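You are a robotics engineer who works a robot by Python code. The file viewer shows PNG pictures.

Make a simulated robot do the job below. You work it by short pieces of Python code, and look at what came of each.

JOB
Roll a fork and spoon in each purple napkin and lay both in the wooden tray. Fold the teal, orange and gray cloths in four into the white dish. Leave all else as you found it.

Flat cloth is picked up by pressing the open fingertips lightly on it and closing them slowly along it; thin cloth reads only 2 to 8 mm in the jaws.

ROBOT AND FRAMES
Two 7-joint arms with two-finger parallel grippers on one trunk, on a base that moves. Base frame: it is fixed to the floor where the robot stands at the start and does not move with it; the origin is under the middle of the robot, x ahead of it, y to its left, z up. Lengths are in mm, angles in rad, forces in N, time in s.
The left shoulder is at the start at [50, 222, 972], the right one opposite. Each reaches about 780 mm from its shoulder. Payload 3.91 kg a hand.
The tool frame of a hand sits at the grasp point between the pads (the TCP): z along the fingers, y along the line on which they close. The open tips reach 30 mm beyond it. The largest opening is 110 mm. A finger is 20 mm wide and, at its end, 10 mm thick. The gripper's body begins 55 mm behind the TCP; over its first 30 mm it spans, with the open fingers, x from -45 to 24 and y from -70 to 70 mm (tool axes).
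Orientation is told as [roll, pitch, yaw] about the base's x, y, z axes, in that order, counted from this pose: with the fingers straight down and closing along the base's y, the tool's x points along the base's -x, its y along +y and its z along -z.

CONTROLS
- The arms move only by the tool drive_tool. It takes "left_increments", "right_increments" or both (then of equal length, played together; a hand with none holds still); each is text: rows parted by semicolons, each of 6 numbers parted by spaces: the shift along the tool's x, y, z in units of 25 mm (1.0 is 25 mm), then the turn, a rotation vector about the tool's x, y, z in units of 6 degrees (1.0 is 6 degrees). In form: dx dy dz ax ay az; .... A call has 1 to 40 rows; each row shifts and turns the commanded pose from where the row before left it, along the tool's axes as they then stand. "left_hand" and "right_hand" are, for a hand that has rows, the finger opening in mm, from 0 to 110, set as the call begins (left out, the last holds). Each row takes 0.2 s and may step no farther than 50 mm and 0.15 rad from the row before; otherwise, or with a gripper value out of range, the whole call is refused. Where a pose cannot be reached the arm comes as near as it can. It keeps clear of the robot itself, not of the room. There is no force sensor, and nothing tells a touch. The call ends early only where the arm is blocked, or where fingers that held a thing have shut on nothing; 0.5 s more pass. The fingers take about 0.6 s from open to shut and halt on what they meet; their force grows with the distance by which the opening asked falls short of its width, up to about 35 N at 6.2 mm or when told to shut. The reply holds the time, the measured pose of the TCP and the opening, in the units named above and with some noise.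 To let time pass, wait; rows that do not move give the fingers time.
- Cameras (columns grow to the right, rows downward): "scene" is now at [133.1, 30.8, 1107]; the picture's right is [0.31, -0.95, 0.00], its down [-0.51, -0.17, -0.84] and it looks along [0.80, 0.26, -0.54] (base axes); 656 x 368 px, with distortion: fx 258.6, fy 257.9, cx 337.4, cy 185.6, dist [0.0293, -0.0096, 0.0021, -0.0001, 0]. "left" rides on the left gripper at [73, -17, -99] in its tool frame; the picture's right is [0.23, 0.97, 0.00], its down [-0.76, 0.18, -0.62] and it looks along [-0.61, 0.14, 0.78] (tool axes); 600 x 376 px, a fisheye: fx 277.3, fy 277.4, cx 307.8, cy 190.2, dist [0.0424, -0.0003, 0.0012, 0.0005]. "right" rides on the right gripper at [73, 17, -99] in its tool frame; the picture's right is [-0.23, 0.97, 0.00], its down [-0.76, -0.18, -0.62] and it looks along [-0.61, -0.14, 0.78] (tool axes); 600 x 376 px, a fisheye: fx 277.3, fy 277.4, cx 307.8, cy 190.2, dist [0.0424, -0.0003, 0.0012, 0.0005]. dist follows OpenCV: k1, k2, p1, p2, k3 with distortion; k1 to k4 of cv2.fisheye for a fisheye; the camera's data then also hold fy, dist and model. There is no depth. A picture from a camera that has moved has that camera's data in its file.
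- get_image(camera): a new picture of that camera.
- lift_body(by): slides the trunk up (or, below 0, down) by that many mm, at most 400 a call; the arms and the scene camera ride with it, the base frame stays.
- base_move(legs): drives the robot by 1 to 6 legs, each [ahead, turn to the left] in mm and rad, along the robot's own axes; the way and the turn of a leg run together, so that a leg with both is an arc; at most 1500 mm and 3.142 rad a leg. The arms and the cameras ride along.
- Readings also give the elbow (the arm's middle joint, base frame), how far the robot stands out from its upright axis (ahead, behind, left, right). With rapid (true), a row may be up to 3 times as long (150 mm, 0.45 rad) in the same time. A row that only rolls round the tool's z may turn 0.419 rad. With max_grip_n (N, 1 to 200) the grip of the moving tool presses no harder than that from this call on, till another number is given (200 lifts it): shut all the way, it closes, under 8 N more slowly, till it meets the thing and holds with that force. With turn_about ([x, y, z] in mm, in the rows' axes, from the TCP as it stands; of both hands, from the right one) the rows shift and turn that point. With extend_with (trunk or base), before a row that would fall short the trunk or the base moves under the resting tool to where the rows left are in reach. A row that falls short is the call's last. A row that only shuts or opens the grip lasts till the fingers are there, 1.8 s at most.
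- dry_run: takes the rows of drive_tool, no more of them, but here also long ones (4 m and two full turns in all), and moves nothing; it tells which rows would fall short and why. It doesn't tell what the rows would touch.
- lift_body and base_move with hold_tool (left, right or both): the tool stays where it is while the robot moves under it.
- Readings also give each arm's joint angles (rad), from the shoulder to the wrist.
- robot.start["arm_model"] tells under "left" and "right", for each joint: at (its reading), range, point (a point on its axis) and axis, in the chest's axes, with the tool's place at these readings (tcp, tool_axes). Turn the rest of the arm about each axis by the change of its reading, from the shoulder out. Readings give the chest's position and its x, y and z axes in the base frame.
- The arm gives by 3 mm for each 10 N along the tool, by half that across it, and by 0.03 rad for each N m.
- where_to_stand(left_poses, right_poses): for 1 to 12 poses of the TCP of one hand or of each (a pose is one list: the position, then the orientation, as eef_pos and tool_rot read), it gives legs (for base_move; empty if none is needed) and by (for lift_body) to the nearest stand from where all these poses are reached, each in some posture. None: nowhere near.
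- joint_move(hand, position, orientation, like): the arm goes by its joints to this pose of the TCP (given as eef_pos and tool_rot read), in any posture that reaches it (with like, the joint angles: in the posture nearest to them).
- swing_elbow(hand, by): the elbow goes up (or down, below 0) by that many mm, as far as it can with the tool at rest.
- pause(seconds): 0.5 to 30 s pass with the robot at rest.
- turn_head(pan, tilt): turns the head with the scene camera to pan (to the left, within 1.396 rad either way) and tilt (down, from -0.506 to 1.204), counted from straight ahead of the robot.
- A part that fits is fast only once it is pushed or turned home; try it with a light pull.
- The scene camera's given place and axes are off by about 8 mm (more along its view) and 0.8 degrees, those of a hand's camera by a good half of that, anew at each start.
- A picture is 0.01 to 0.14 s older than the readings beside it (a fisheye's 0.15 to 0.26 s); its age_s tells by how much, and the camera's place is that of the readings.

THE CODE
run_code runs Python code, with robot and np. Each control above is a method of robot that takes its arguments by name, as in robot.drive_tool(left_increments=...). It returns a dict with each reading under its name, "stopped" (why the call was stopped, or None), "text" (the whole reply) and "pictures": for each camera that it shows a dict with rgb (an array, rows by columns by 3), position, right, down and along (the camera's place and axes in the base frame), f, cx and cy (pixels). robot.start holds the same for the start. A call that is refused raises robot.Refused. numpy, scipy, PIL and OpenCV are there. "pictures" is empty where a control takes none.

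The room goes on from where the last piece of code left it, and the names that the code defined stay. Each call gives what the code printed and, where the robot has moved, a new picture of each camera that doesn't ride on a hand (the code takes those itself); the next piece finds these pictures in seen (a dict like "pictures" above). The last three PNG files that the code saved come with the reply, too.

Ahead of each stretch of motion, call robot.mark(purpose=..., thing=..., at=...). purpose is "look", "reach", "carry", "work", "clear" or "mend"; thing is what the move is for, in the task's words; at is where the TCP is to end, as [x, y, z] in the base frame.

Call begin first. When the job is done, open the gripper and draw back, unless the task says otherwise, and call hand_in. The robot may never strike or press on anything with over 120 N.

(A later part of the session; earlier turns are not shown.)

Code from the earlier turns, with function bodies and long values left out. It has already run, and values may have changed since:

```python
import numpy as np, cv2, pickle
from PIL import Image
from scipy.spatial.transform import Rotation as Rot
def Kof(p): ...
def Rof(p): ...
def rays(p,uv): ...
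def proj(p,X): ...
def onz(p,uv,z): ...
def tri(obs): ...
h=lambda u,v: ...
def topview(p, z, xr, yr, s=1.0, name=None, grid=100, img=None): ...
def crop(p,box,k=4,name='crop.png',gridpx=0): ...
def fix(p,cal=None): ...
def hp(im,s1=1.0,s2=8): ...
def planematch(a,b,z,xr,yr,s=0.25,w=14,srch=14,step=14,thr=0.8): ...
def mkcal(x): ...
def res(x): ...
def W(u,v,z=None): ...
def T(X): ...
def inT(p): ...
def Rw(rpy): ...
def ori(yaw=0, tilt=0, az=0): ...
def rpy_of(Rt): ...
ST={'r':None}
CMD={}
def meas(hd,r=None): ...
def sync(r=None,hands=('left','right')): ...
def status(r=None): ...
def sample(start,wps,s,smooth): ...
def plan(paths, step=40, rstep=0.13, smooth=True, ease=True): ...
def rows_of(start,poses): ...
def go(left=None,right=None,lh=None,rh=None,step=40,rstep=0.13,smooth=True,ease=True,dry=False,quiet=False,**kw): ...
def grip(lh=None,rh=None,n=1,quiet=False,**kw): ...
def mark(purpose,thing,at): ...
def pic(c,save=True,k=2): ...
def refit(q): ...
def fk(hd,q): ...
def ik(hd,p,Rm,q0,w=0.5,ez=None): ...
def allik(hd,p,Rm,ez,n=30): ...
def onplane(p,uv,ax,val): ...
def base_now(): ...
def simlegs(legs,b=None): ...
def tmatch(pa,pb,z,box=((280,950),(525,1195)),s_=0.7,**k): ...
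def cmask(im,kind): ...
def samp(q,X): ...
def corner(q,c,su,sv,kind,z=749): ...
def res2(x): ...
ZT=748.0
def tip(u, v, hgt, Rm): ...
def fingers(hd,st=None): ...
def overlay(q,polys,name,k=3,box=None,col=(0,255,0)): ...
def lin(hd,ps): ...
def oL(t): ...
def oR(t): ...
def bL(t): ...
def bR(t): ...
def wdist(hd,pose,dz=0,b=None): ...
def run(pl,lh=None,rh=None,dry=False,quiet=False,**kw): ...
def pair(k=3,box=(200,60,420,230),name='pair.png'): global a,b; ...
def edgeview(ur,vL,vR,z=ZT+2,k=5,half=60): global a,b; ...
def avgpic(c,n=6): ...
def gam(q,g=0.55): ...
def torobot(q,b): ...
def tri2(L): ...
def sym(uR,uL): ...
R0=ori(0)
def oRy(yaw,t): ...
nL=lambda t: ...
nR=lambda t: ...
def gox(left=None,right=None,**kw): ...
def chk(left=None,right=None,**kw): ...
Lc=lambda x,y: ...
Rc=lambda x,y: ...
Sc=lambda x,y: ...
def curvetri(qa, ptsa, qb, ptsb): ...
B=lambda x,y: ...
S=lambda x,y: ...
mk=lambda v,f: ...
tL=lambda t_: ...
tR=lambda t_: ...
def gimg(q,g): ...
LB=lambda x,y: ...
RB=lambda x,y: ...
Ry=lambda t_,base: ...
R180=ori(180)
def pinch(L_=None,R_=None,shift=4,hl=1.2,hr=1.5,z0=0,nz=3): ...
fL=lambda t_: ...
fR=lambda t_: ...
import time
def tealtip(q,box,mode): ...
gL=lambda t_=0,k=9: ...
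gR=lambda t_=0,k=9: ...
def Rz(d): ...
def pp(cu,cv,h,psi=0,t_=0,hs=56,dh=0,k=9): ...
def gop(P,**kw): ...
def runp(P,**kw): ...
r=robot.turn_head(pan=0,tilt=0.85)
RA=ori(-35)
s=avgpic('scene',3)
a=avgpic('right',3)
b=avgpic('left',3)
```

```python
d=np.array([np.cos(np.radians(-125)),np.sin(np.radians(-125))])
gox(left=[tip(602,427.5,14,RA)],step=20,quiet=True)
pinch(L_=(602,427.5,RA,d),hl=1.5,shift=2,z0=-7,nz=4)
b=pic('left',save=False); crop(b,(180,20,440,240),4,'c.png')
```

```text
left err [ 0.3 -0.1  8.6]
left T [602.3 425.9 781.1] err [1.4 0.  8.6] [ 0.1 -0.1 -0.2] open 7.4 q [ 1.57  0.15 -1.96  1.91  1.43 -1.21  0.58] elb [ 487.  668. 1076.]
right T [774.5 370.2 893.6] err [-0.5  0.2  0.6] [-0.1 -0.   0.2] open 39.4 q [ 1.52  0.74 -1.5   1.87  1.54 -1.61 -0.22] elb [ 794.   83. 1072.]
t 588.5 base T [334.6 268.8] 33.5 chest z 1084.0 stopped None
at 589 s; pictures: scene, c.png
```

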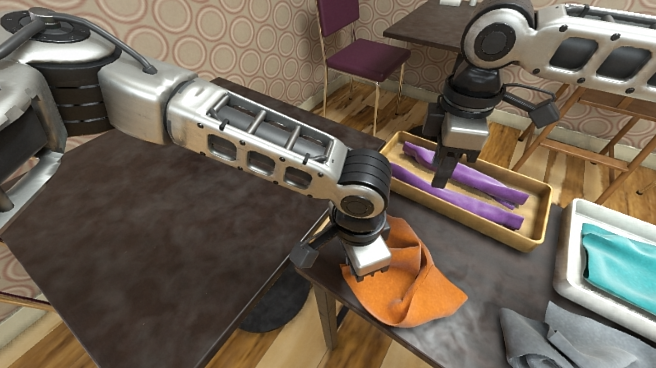

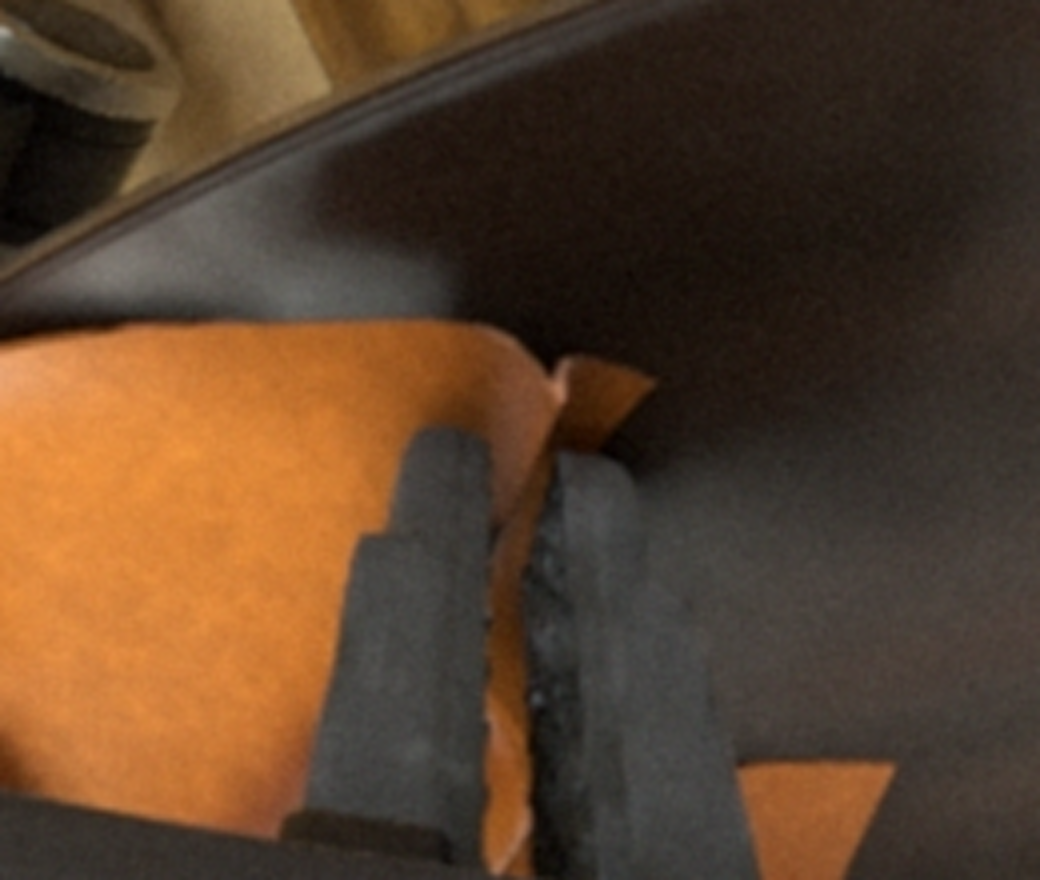

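```python
run({'left':[tip(601,426,1.5,RA),tip(601,426,2.5,RA),tip(601,426,2.5,RA)]},lh=0,max_grip_n=15)
mark('work','orange cloth: spread it',tip(505,490,70,ori(-10))[0])
if 1.5<ST['r']['left_opening']<6:
    gox(left=[tip(590,434,30,ori(-30)),tip(545,465,62,ori(-18)),tip(505,485,70,ori(-8))],step=[14,24,24])
s=avgpic('scene',3); a=avgpic('right',3); b=avgpic('left',2)
Image.fromarray(np.hstack([b['rgb'],a['rgb']])).resize((1800,564),Image.BICUBIC).save('pair.png')
topview(s,755,(480,780),(220,540),3.5,'top.png',20)
```

```text
left T [601.1 425.8 781.5] err [ 0.1 -0.2  1. ] [ 0.1 -0.1  0.3] open 2.7 q [ 1.57  0.16 -1.96  1.92  1.43 -1.21  0.6 ] elb [ 486.  669. 1076.]
right T [774.9 370.2 893.6] err [-0.1  0.2  0.6] [-0.1  0.1  0.2] open 39.4 q [ 1.52  0.74 -1.5   1.87  1.54 -1.61 -0.22] elb [ 794.   83. 1072.]
t 589.2 base T [334.6 268.8] 33.5 chest z 1083.7 stopped None
left T [504.2 484.9 848.3] err [-0.8 -0.1  0.3] [-0.  -0.2 -0.1] open 2.6 q [ 1.73  0.54 -1.92  2.38  1.47 -1.29  1.11] elb [ 397.  741. 1120.]
right T [774.9 370.3 893.2] err [-0.1  0.3  0.2] [-0.1  0.1  0.2] open 39.4 q [ 1.51  0.74 -1.5   1.87  1.54 -1.61 -0.22] elb [ 795.   82. 1073.]
t 591.3 base T [334.6 268.8] 33.5 chest z 1085.2 stopped None
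at 592 s; pictures: scene, pair.png, top.png
```

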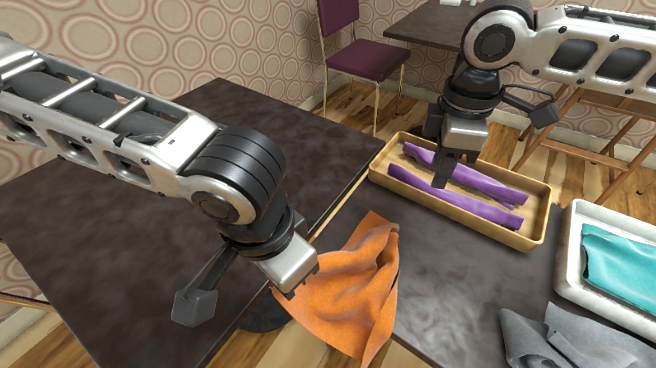

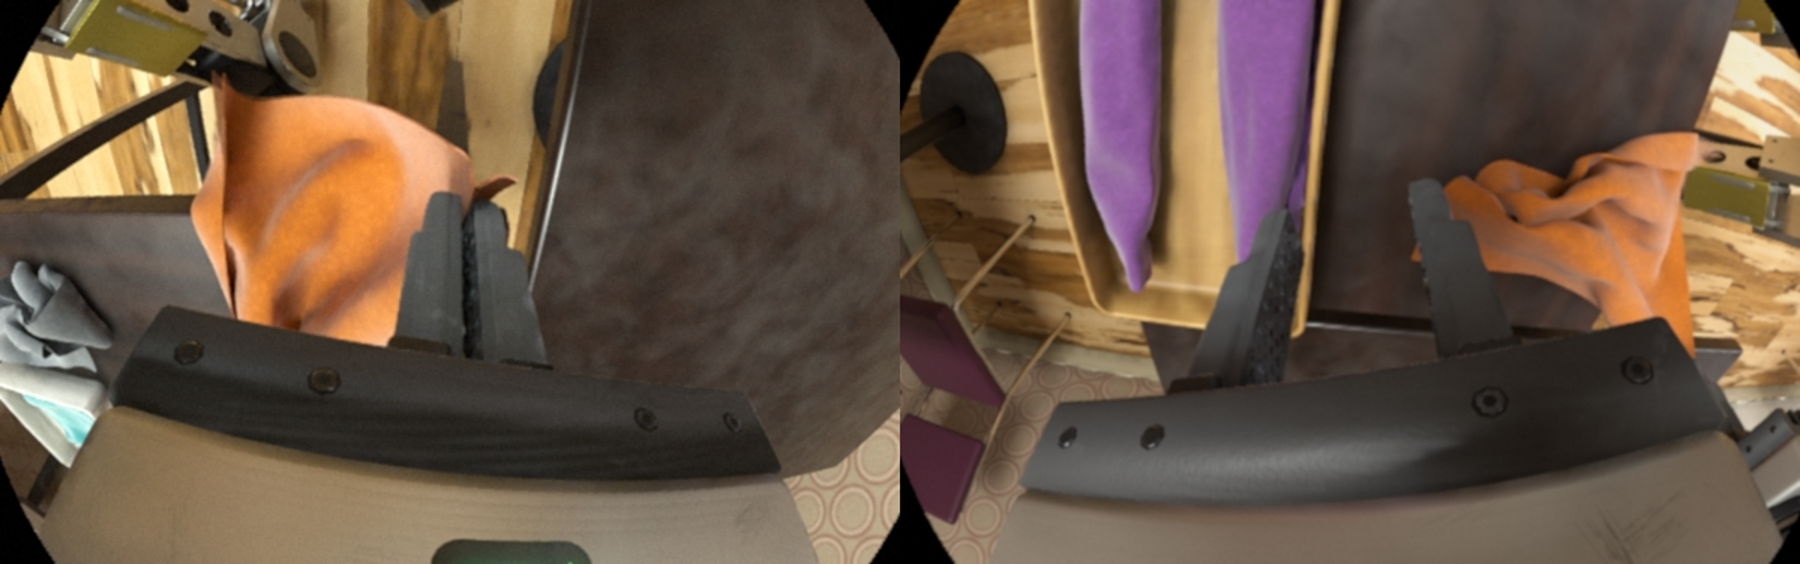

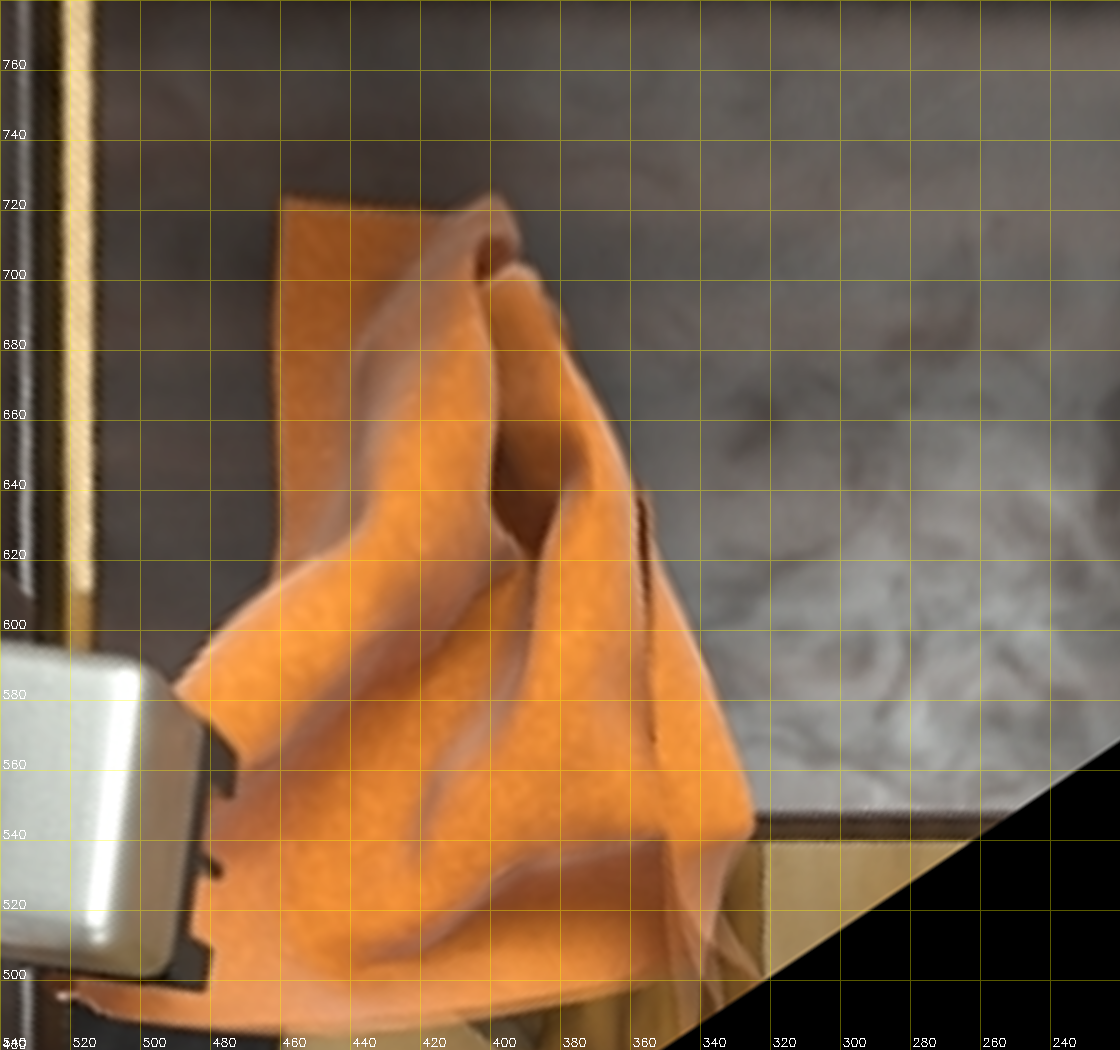

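```python
mark('reach','orange cloth: second corner',tip(706,438,1.5,R180)[0])
gox(right=[tip(730,425,90,ori(155)),tip(706,439,42,R180)],step=[30,22],rstep=0.145,rh=36)
a=avgpic('right',3); s=avgpic('scene',2)
topview(a,ZT+2,(640,760),(380,500),6,'e.png',10)
crop(a,(180,20,440,240),4,'c.png')
```

```text
left T [504.5 485.  848.2] err [-0.5  0.   0.2] [-0.  -0.1 -0.2] open 2.6 q [ 1.73  0.54 -1.92  2.38  1.47 -1.29  1.1 ] elb [ 398.  741. 1120.]
right T [705.  439.6 819.5] err [-1.   0.6 -0.5] [-0.2 -0.1  0.1] open 36.5 q [ 1.41  0.46 -1.62  1.8   1.4  -1.48 -1.21] elb [ 787.  165. 1038.]
t 594.0 base T [334.6 268.8] 33.5 chest z 1084.3 stopped None
at 594 s; pictures: scene, e.png, c.png
```

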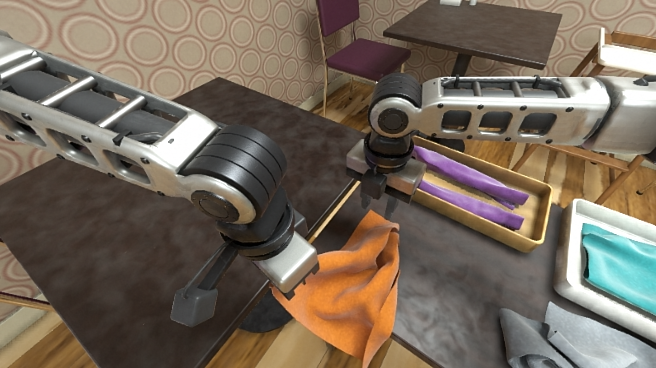

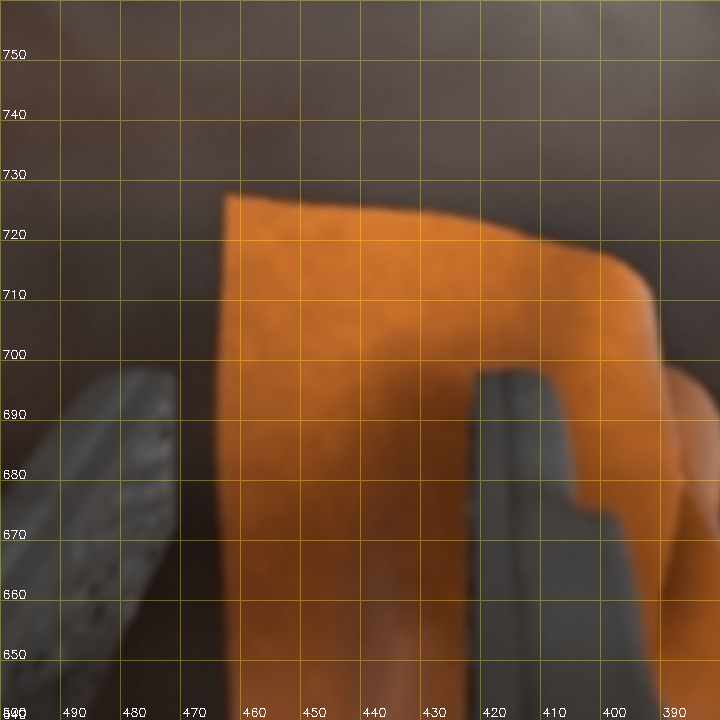

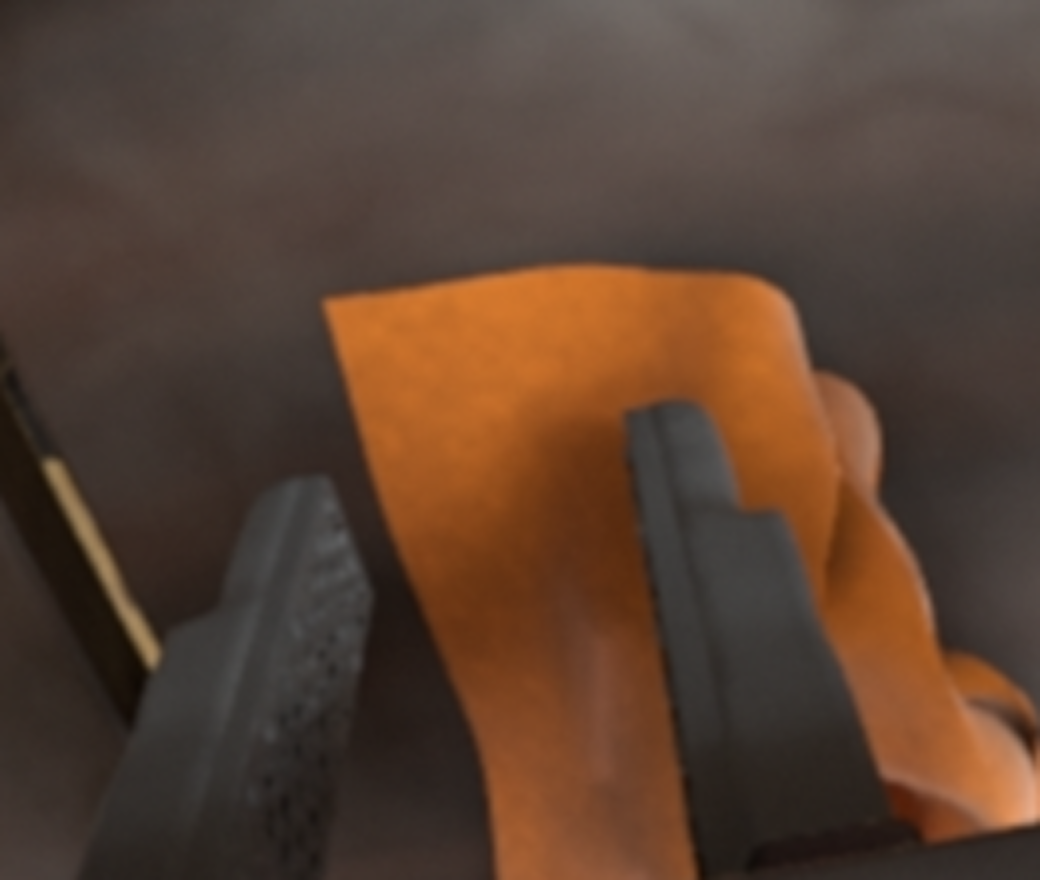

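```python
gox(right=[tip(705.5,438.5,16,R180)],step=20,rh=39,quiet=True)
pinch(R_=(705.5,438.5,R180,(0,-1)),hr=1.5,shift=2,nz=4)
a=pic('right',save=False); crop(a,(180,20,440,240),4,'c.png')
```

```text
right err [-0.4  0.3  2.1]
left T [504.4 485.  848.1] err [-0.6 -0.   0.1] [-0.  -0.1 -0.2] open 2.6 q [ 1.73  0.54 -1.92  2.38  1.47 -1.29  1.11] elb [ 398.  741. 1120.]
right T [705.2 438.3 781.7] err [-0.3  1.8  2.2] [ 0.2 -0.1  0.3] open 2.6 q [ 1.34  0.45 -1.66  1.76  1.32 -1.42 -1.23] elb [ 783.  164. 1018.]
t 599.4 base T [334.6 268.8] 33.5 chest z 1084.3 stopped None
at 599 s; pictures: scene, c.png
```

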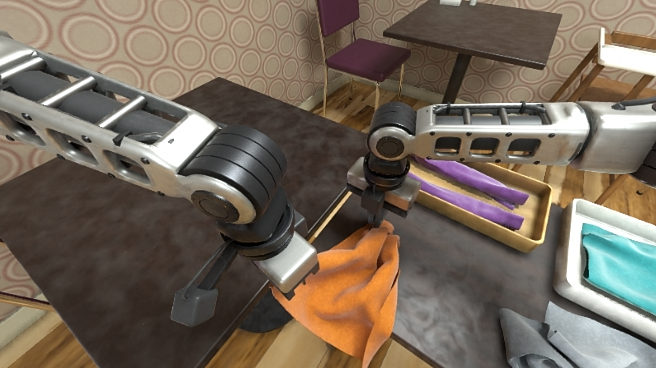

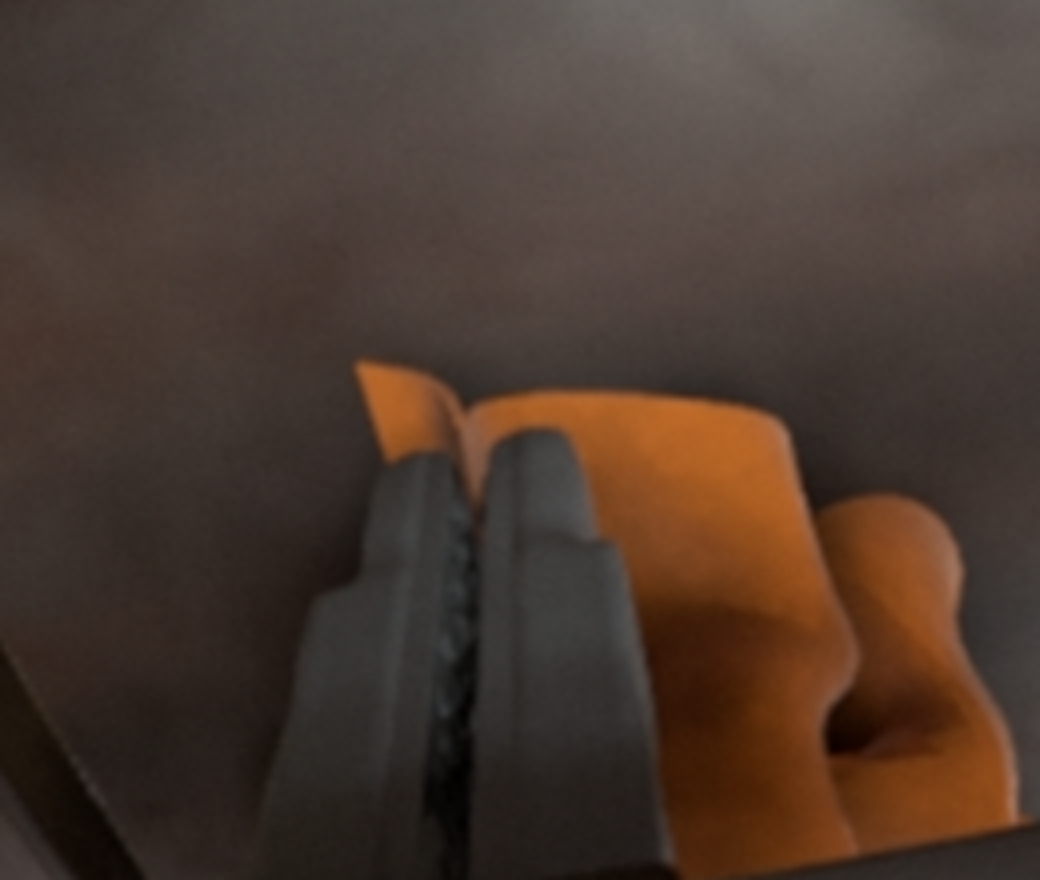

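```python
status()
q=pic('scene')
from PIL import Image
Image.fromarray(q['rgb']).resize((1312,736),Image.LANCZOS).save('s.png')
```

```text
left T [504.4 485.  848.1] err [-0.6 -0.   0.1] [-0.  -0.1 -0.2] open 2.6 q [ 1.73  0.54 -1.92  2.38  1.47 -1.29  1.11] elb [ 398.  741. 1120.]
right T [705.2 438.3 781.7] err [-0.3  1.8  2.2] [ 0.2 -0.1  0.3] open 2.6 q [ 1.34  0.45 -1.66  1.76  1.32 -1.42 -1.23] elb [ 783.  164. 1018.]
t 599.4 base T [334.6 268.8] 33.5 chest z 1084.3 stopped None
at 599 s; pictures: scene.png, s.png
```

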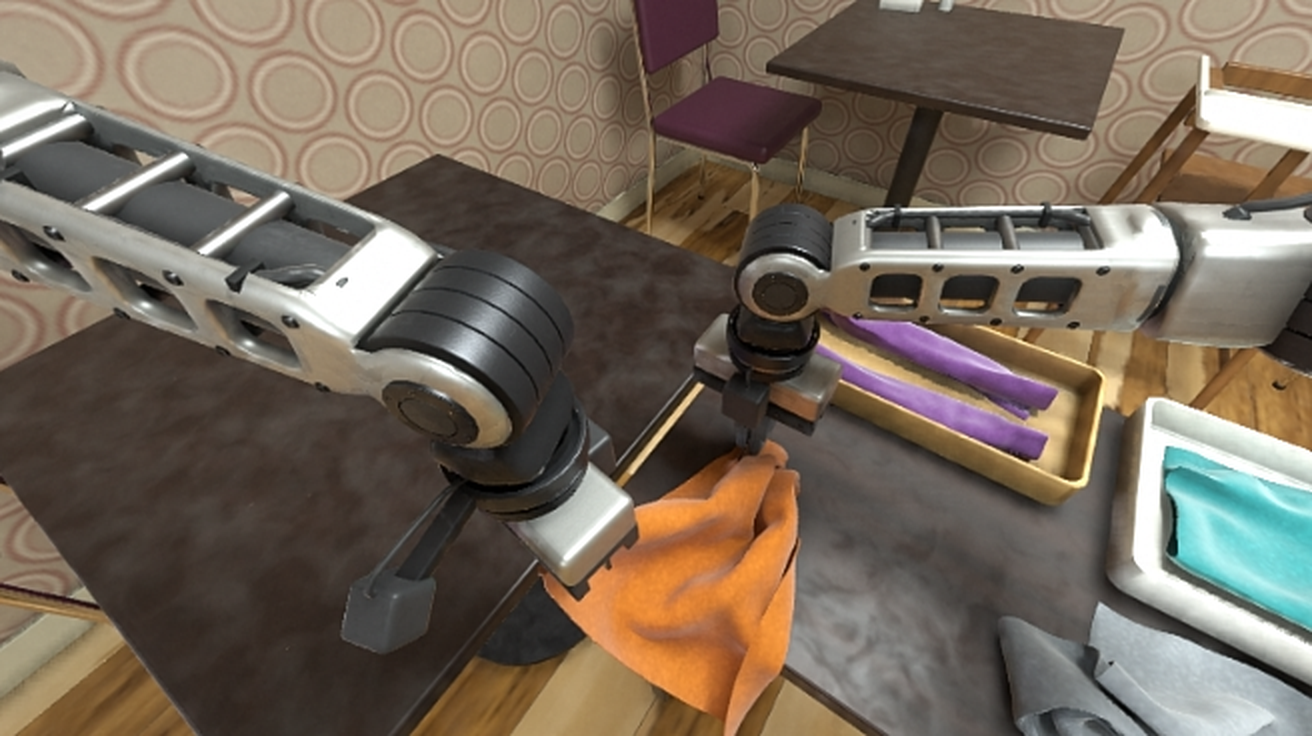

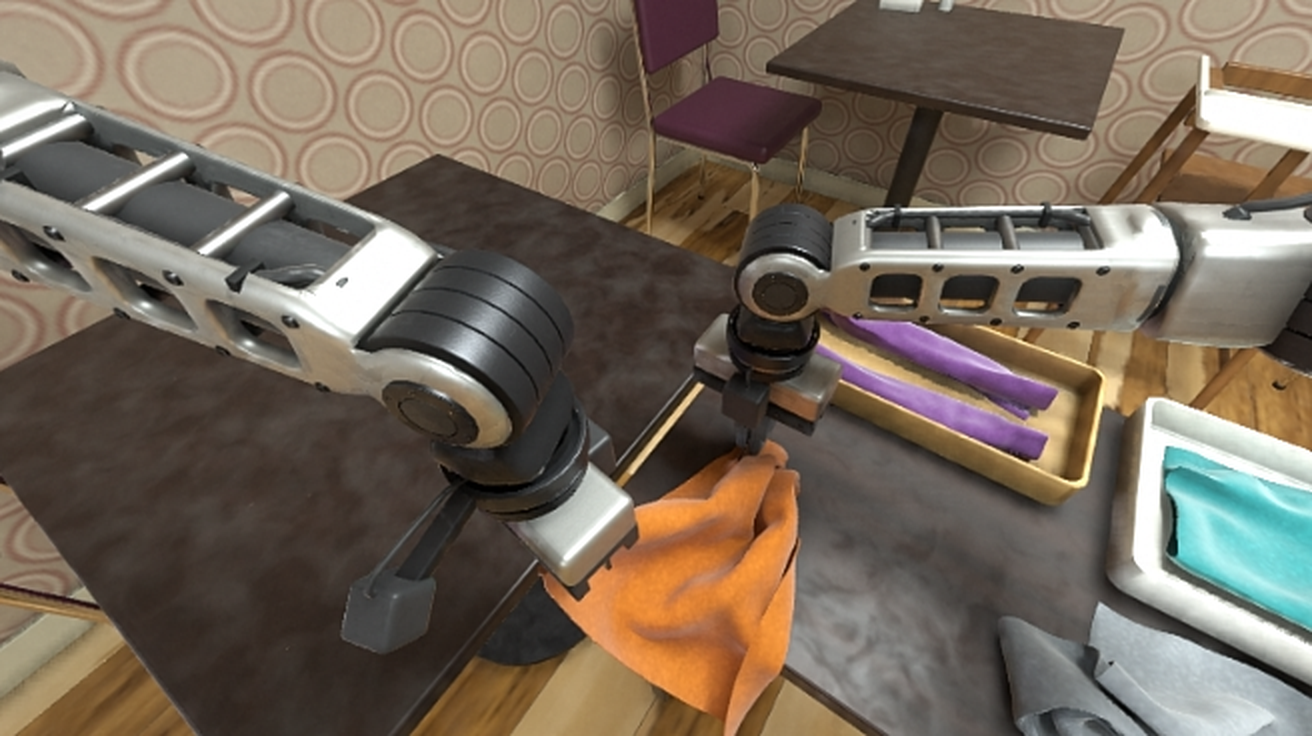

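```python
import linecache
print(gox.__code__.co_filename, pinch.__code__.co_filename, gop.__code__.co_filename)
ks=[k for k in linecache.cache if not k.startswith('/usr') and 'site-packages' not in k]
print(len(ks), ks[-60:])
pair(k=1,box=(0,0,600,376),name='pair.png')
```

```text
code98 code147 code163
180 ['code120', 'code121', 'code122', 'code123', 'code124', 'code125', 'code126', 'code127', 'code128', 'code129', 'code130', 'code131', 'code132', 'code133', 'code134', 'code135', 'code136', 'code137', 'code138', 'code139', 'code140', 'code141', 'code142', 'code143', 'code144', 'code145', 'code146', 'code147', 'code148', 'code149', 'code150', 'code151', 'code152', 'code153', 'code154', 'code155', 'code156', 'code157', 'code158', 'code159', 'code160', 'code161', 'code162', 'code163', 'code164', 'code165', 'code166', 'code167', 'code168', 'code169', 'code170', 'code171', 'code172', 'code173', 'code174', 'code175', 'code176', 'code177', 'code178', 'code179']
at 599 s; pictures: pair.png
```

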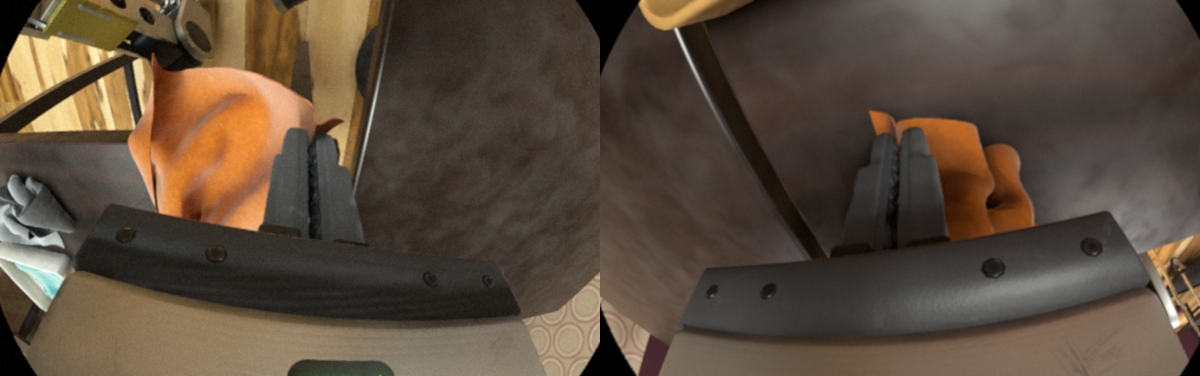

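```python
bn=base_now(); c0=np.array(bn[:2]); dpsi=55-np.degrees(bn[2])
def prerot(pose,dpsi):
    Z=Rz(-dpsi); p=pose[0].copy(); p[:2]=c0+(Z@np.r_[p[:2]-c0,0])[:2]
    return (p,Z@pose[1])
FL=tip(378,715,272,fL(18)); FR=tip(603,715,272,fR(18))
PL,PR=prerot(FL,dpsi),prerot(FR,dpsi)
print(PL[0],PR[0],wdist('left',PL),wdist('right',PR))
def mid(p,q,f,hh=None):
    from scipy.spatial.transform import Slerp
    R=Slerp([0,1],Rot.from_matrix([p[1],q[1]]))(f).as_matrix()
    x=p[0]*(1-f)+q[0]*f
    if hh is not None: x[2]=ZT+hh-30*R[2,2]
    return (x,R)
Lp=[mid(CMD['left'],PL,0.04,85),mid(CMD['left'],PL,0.3,190),mid(CMD['left'],PL,0.7,262),PL]
Rp=[mid(CMD['right'],PR,0.02,45),mid(CMD['right'],PR,0.3,185),mid(CMD['right'],PR,0.7,262),PR]
for l,r_ in zip(Lp,Rp): print(l[0].round(),r_[0].round(),np.linalg.norm((l[0]+30*l[1][:,2])-(r_[0]+30*r_[1][:,2])).round())
r=go(left=Lp,right=Rp,step=[18,32,32,24],dry=True)
print(r['text'])
```

```text
[ 535.    659.47 1048.53] [ 744.37  577.07 1048.53] 322 490
[506. 492. 863.] [706. 439. 823.] 211.0
[514. 537. 968.] [717. 479. 963.] 211.0
[ 526.  607. 1039.] [ 733.  535. 1039.] 219.0
[ 535.  659. 1049.] [ 744.  577. 1049.] 225.0
rows 14 every row is in reach
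every row is in reach
at 599 s; pictures: scene
```

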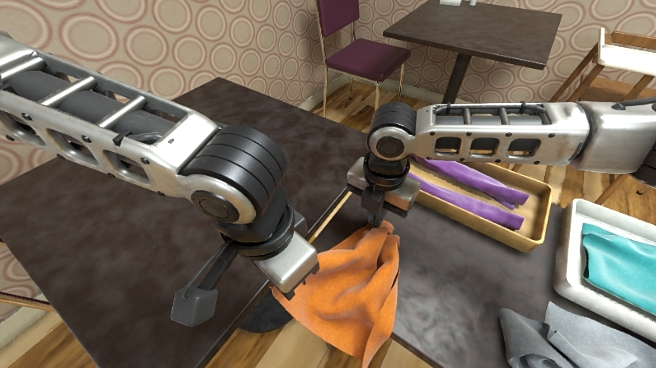

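```python
mark('work','orange cloth: first fold',FL[0])
gox(left=Lp,right=Rp,step=[18,32,32,24],lh=0,rh=0,max_grip_n=15)
status()
s=avgpic('scene',2)
crop(s,(200,60,480,368),3,'c0.png',20)
if min(ST['r']['left_opening'],ST['r']['right_opening'])>1.5:
    r=robot.base_move(legs=[[0,np.radians(55)-base_now()[2]]]); sync(r); status()
    time.sleep(1.5)
    s=avgpic('scene',3)
    crop(s,(160,40,440,340),3.5,'c.png',20)
    pair(1,(0,0,600,376))
```

```text
left T [ 534.8  660.  1048.9] err [-0.2  0.5  0.4] [-0.3  0.   0.4] open 2.6 q [ 2.14  0.91 -1.69  2.11  1.74 -1.75  0.22] elb [ 273.  760. 1190.]
right T [ 744.5  577.4 1049.1] err [0.2 0.4 0.6] [-0.1 -0.2  0. ] open 2.6 q [ 1.77  0.15 -1.36  1.29  1.54 -1.58 -1.03] elb [ 754.  249. 1147.]
t 602.8 base T [334.6 268.8] 33.5 chest z 1083.7 stopped None
left T [ 534.8  660.  1048.9] err [-0.2  0.5  0.4] [-0.3  0.   0.4] open 2.6 q [ 2.14  0.91 -1.69  2.11  1.74 -1.75  0.22] elb [ 273.  760. 1190.]
right T [ 744.5  577.4 1049.1] err [0.2 0.4 0.6] [-0.1 -0.2  0. ] open 2.6 q [ 1.77  0.15 -1.36  1.29  1.54 -1.58 -1.03] elb [ 754.  249. 1147.]
t 602.8 base T [334.6 268.8] 33.5 chest z 1083.7 stopped None
left T [ 377.9  705.9 1048.7] err [0. 0. 0.] [0. 0. 0.] open 2.6 q [ 2.14  0.9  -1.69  2.11  1.74 -1.75  0.22] elb [  98.  704. 1191.]
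right T [ 602.6  707.1 1048.8] err [0. 0. 0.] [0. 0. 0.] open 2.6 q [ 1.77  0.15 -1.36  1.29  1.53 -1.58 -1.03] elb [ 733.  405. 1147.]
t 604.9 base T [331.7 266.3] 55.0 chest z 1083.7 stopped None
at 607 s; pictures: scene, c0.png, c.png, pair.png
```

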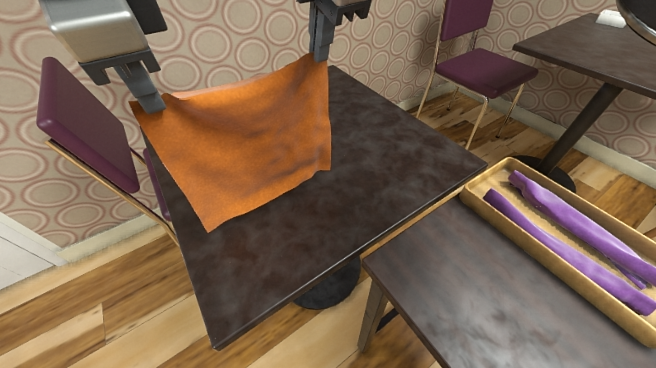

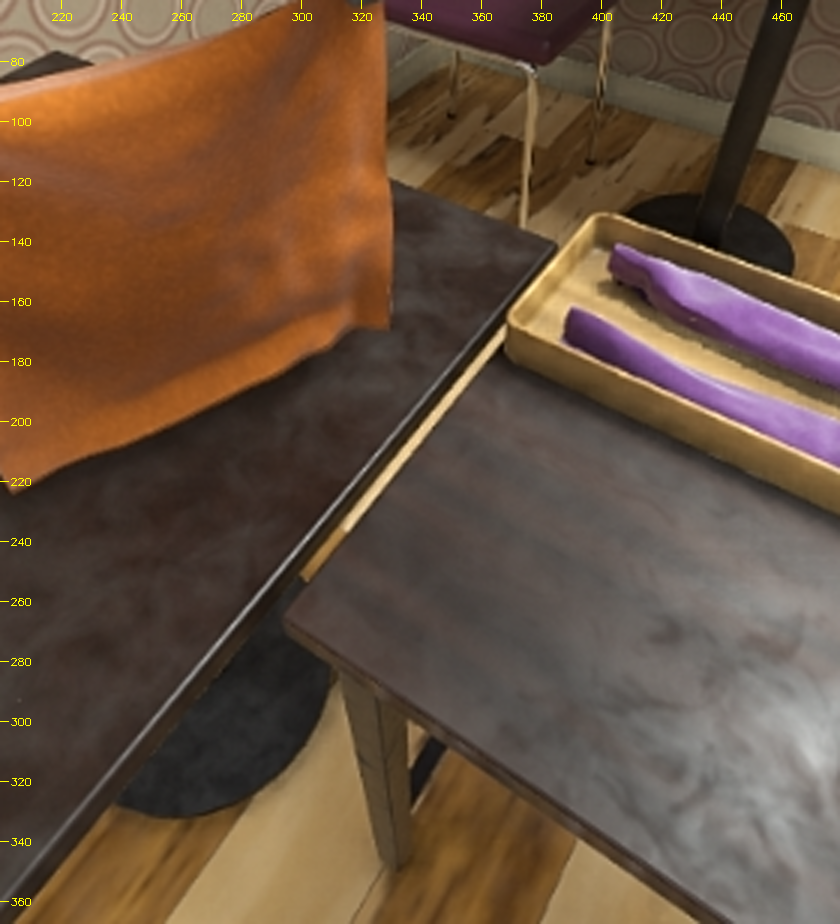

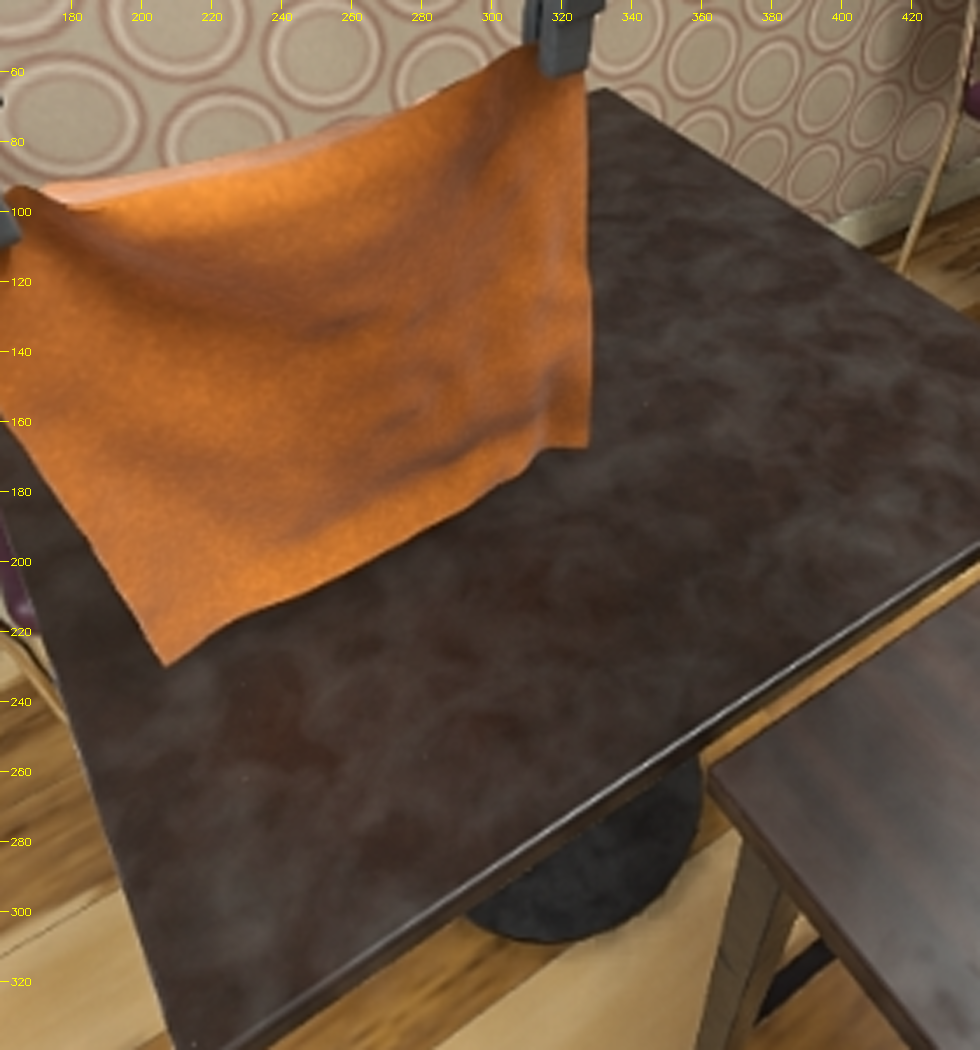

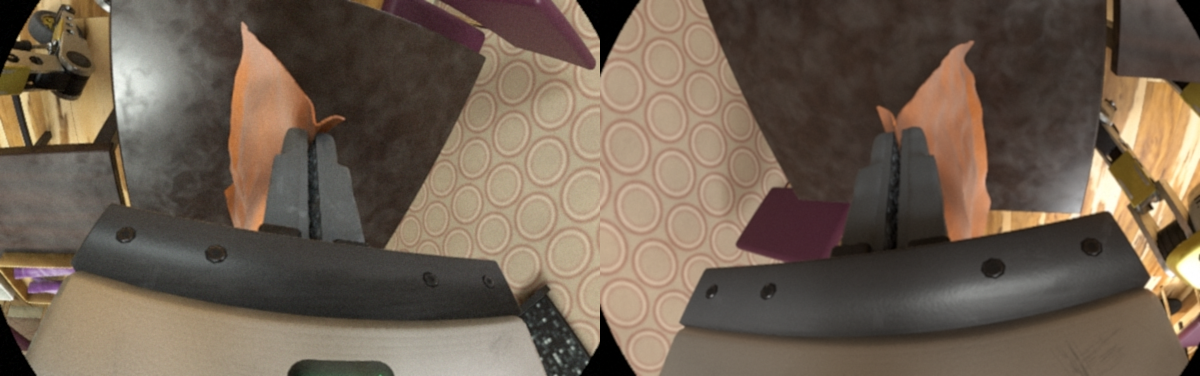

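```python
def omask(q):
    im=q['rgb'].astype(int); return (im[...,0]>im[...,2]+45)&(im[...,0]>im[...,1]+25)&(im[...,0]>100)
def ctip(q,box,mode,mf=omask):
    m=mf(q); x0,y0,x1,y1=box; ys,xs=np.nonzero(m[y0:y1,x0:x1]); k=np.argmax(mode[0]*xs+mode[1]*ys); return (int(xs[k]+x0),int(ys[k]+y0))
for i in range(5):
    s=pic('scene',save=False); a=pic('right',save=False); b=pic('left',save=False)
    p1,p2,p3,p4=ctip(s,(195,200,240,245),(-0.1,1)),ctip(b,(215,0,290,80),(0,-1)),ctip(s,(310,150,345,185),(1,1)),ctip(a,(330,10,400,80),(0.5,-1))
    print(p1,p2,p3,p4,tri([(s,p1),(b,p2)]),tri([(s,p3),(a,p4)])); time.sleep(0.27)
# top edge on plane v = const
def onv(q,uv,v0):
    d=rays(q,uv); t=(v0-q['position'][1])/d[:,1]; return q['position']+d*t[:,None]
print(onv(s,np.array([(129,102),(172,93),(200,89),(230,83),(260,75),(285,65),(308,53),(327,60)],float),720).round())
crop(s,(110,30,350,140),5,'c.png',10)
```

```text
(207, 232) (242, 23) (329, 169) (372, 41) (array([344.7, 703.9, 783.8]), [2.0, 2.0]) (array([607.1, 707.9, 783.2]), [1.3, 1.3])
(207, 232) (242, 23) (329, 169) (372, 41) (array([344.7, 703.9, 783.8]), [2.0, 2.0]) (array([607.1, 707.9, 783.2]), [1.3, 1.3])
(207, 232) (242, 23) (329, 169) (372, 41) (array([344.7, 703.9, 783.8]), [2.0, 2.0]) (array([607.1, 707.9, 783.2]), [1.3, 1.3])
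(207, 232) (242, 23) (329, 169) (372, 41) (array([344.7, 703.9, 783.8]), [2.0, 2.0]) (array([607.1, 707.9, 783.2]), [1.3, 1.3])
(207, 232) (242, 23) (329, 169) (372, 41) (array([344.7, 703.9, 783.8]), [2.0, 2.0]) (array([607.1, 707.9, 783.2]), [1.3, 1.3])
[[ 357.  720. 1028.]
 [ 400.  720. 1024.]
 [ 431.  720. 1020.]
 [ 468.  720. 1017.]
 [ 510.  720. 1016.]
 [ 549.  720. 1019.]
 [ 587.  720. 1026.]
 [ 620.  720. 1008.]]
at 607 s; pictures: c.png
```

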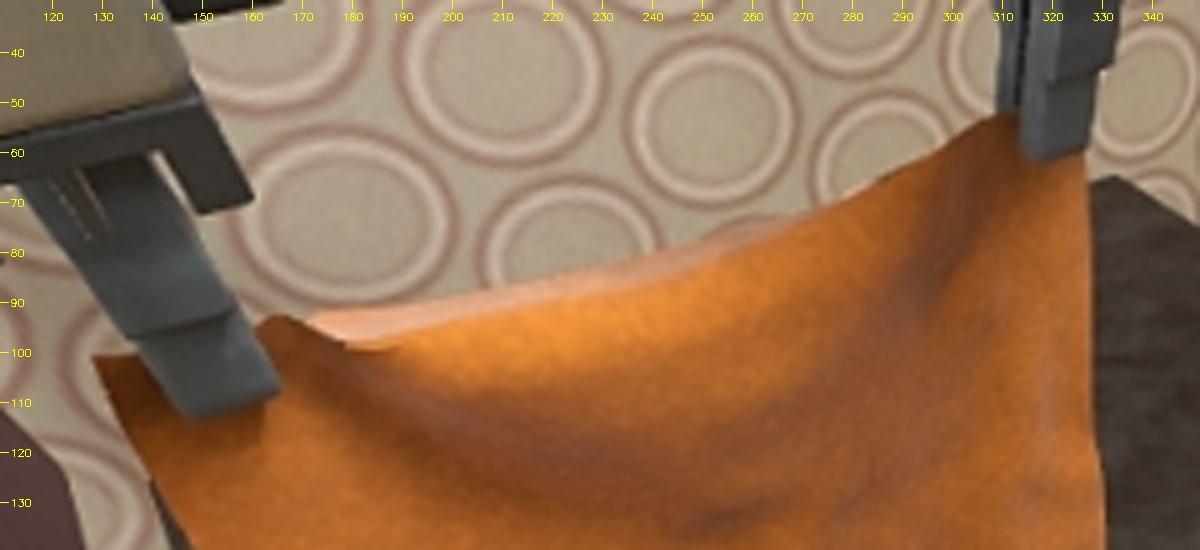

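```python
s=avgpic('scene',4); m=omask(s)
pts=[]
for x in range(208,330,6):
    ys=np.nonzero(m[140:245,x])[0]; pts.append((x,ys.max()+140+0.5))
pts.append((329.5,169.5))
pts=np.array(pts,float)
for z in (783.5,779,775):
    f=np.sin(np.linspace(0,np.pi,len(pts)))
    X=np.array([onz(s,p[None],783.5+(z-783.5)*ff)[0] for p,ff in zip(pts,f)])
    print(z,np.linalg.norm(np.diff(X,axis=0),axis=1).sum().round(), X[::3,:2].round().tolist())
```

```text
783.5 269.0 [[344.0, 701.0], [378.0, 708.0], [411.0, 703.0], [447.0, 703.0], [487.0, 706.0], [529.0, 708.0], [579.0, 719.0], [606.0, 707.0]]
779 270.0 [[344.0, 701.0], [378.0, 709.0], [411.0, 706.0], [448.0, 707.0], [488.0, 709.0], [530.0, 711.0], [580.0, 720.0], [606.0, 707.0]]
775 272.0 [[344.0, 701.0], [378.0, 711.0], [411.0, 709.0], [448.0, 710.0], [489.0, 713.0], [531.0, 714.0], [581.0, 722.0], [606.0, 707.0]]
at 607 s; pictures: none, as the robot has not moved
```

```python
uL,uR=375,606
P=[(728,243,18),(715,226,16),(645,158,6),(570,90,-5)]
gox(left=[tip(uL,v,h,fL(t_)) for v,h,t_ in P],right=[tip(uR,v,h,fR(t_)) for v,h,t_ in P],step=[14,16,28,28])
s=avgpic('scene',3)
topview(s,ZT+2,(300,700),(520,800),2.5,'top.png',50)
pair(2,(100,0,500,300))
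i1=topview(b,ZT+2,(320,440),(540,780),3.5,None,20); i2=topview(a,ZT+2,(540,660),(540,780),3.5,None,20)
Image.fromarray(np.vstack([i2,i1])).save('e.png')
```

```text
left T [374.5 571.8 867.8] err [-0.5 -0.8 -0.1] [ 0.1 -0.1 -0.1] open 2.6 q [ 1.72  0.85 -1.84  2.41  1.59 -1.34  0.58] elb [ 128.  730. 1109.]
right T [605.2 572.6 868.1] err [-0.8 -0.   0.2] [-0.1 -0.   0.1] open 2.6 q [ 1.48  0.38 -1.55  1.72  1.55 -1.64 -0.84] elb [ 782.  361. 1059.]
t 609.7 base T [331.7 266.4] 55.0 chest z 1083.3 stopped None
at 610 s; pictures: scene, top.png, pair.png, e.png
```

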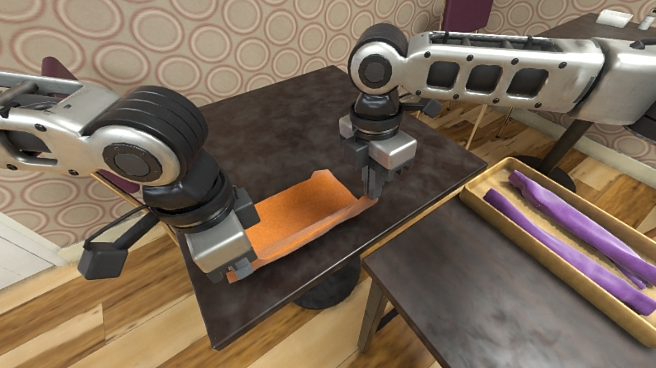

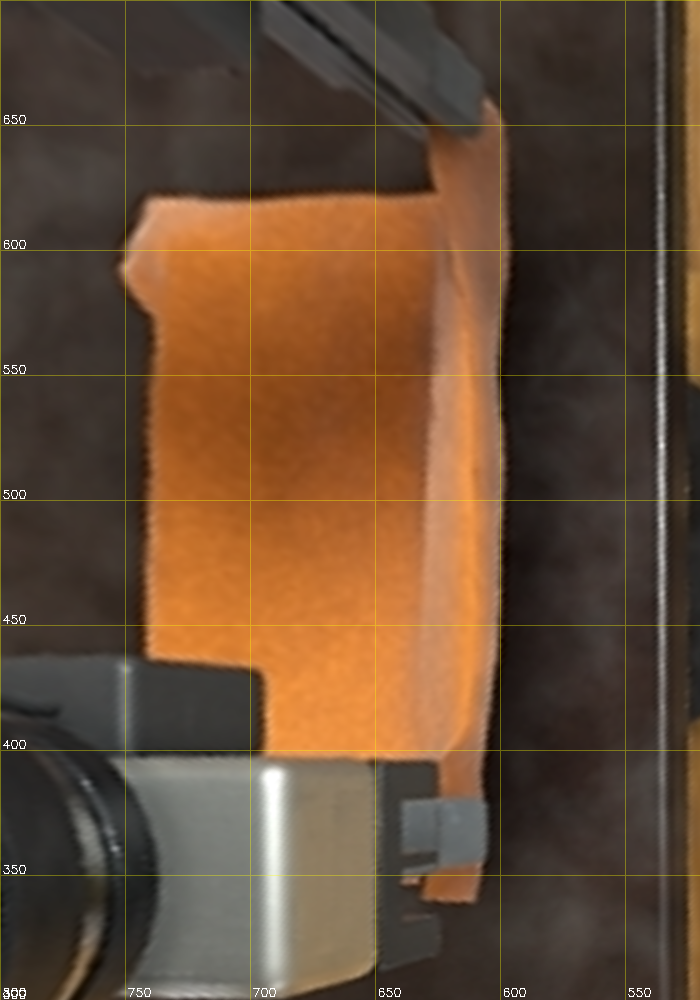

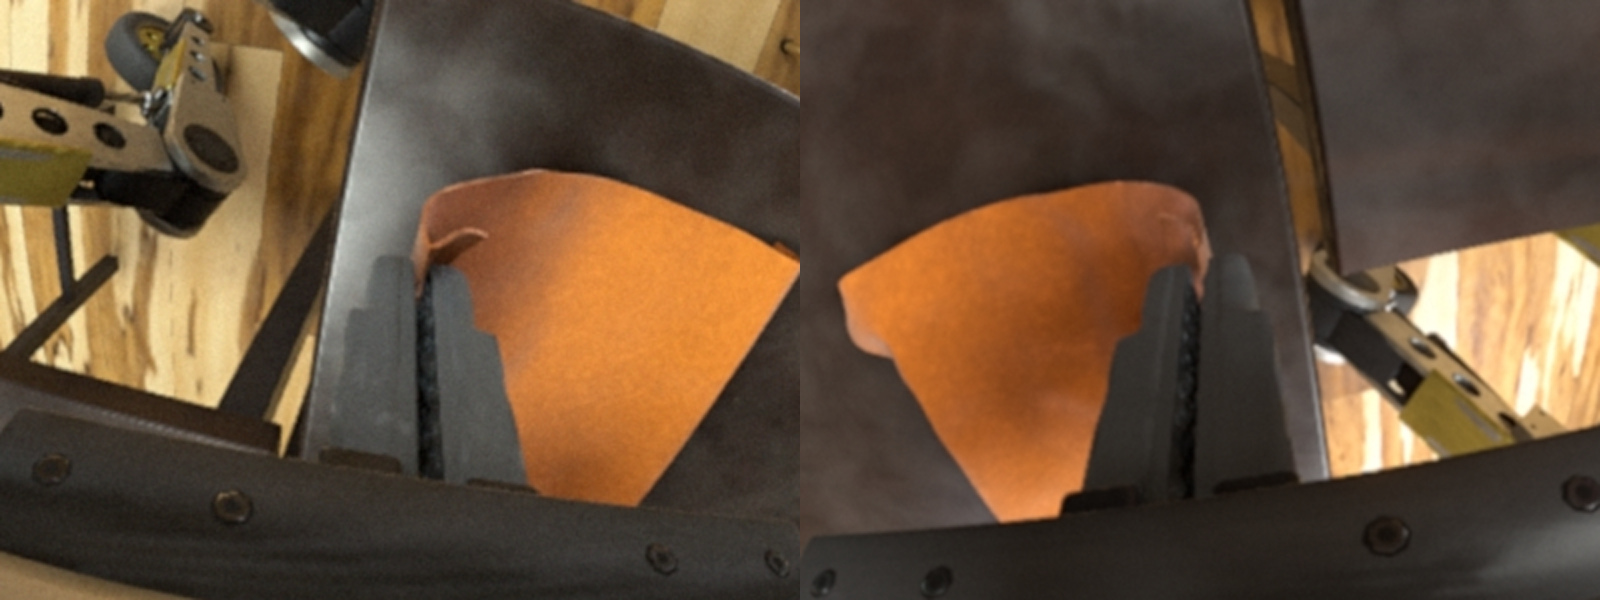

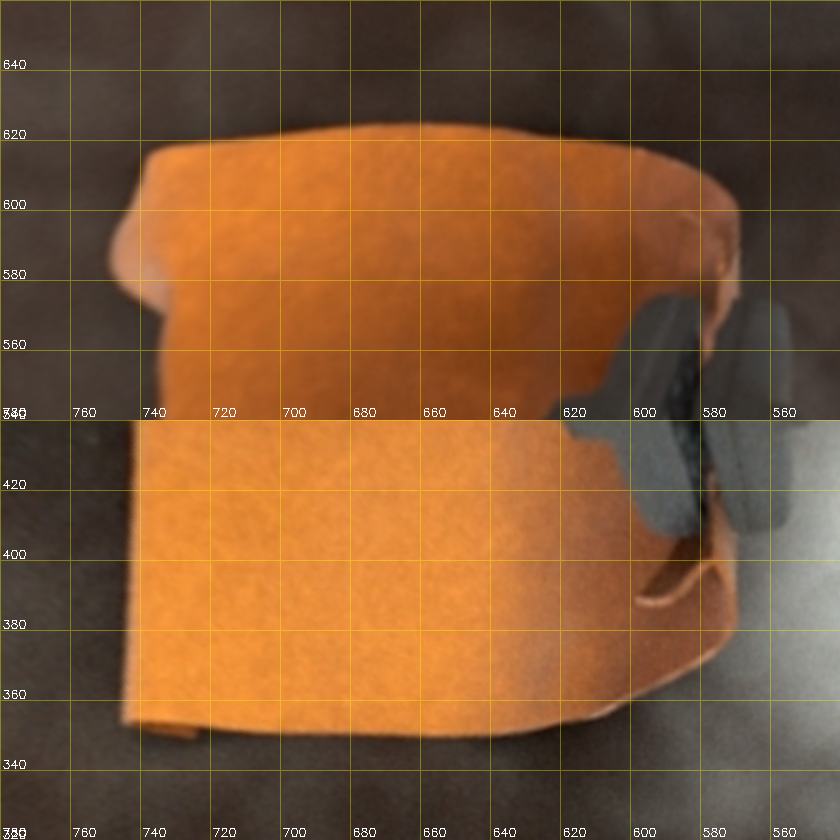

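```python
P=[(545,86,-10),(520,84,-14)]
gox(left=[tip(uL+2,v,h,fL(t_)) for v,h,t_ in P],right=[tip(uR+2,v,h,fR(t_)) for v,h,t_ in P],step=[14,14])
s=avgpic('scene',3)
topview(s,ZT+2,(300,700),(500,780),2.5,'top.png',50)
pair(2,(100,0,560,300))
i1=topview(b,ZT+2,(320,440),(520,760),3.5,None,20); i2=topview(a,ZT+2,(540,660),(520,760),3.5,None,20)
Image.fromarray(np.vstack([i2,i1])).save('e.png')
```

```text
left T [376.6 526.9 861.3] err [-0.4 -0.4  0.2] [-0.3 -0.1 -0. ] open 2.6 q [ 1.67  0.81 -1.85  2.43  1.66 -1.24  0.61] elb [ 142.  733. 1100.]
right T [607.2 527.3 861.1] err [-0.8  0.  -0. ] [ 0.  -0.2  0.1] open 2.6 q [ 1.48  0.42 -1.59  1.79  1.64 -1.72 -0.81] elb [ 790.  350. 1057.]
t 611.2 base T [331.7 266.4] 55.0 chest z 1084.2 stopped None
at 611 s; pictures: scene, top.png, pair.png, e.png
```

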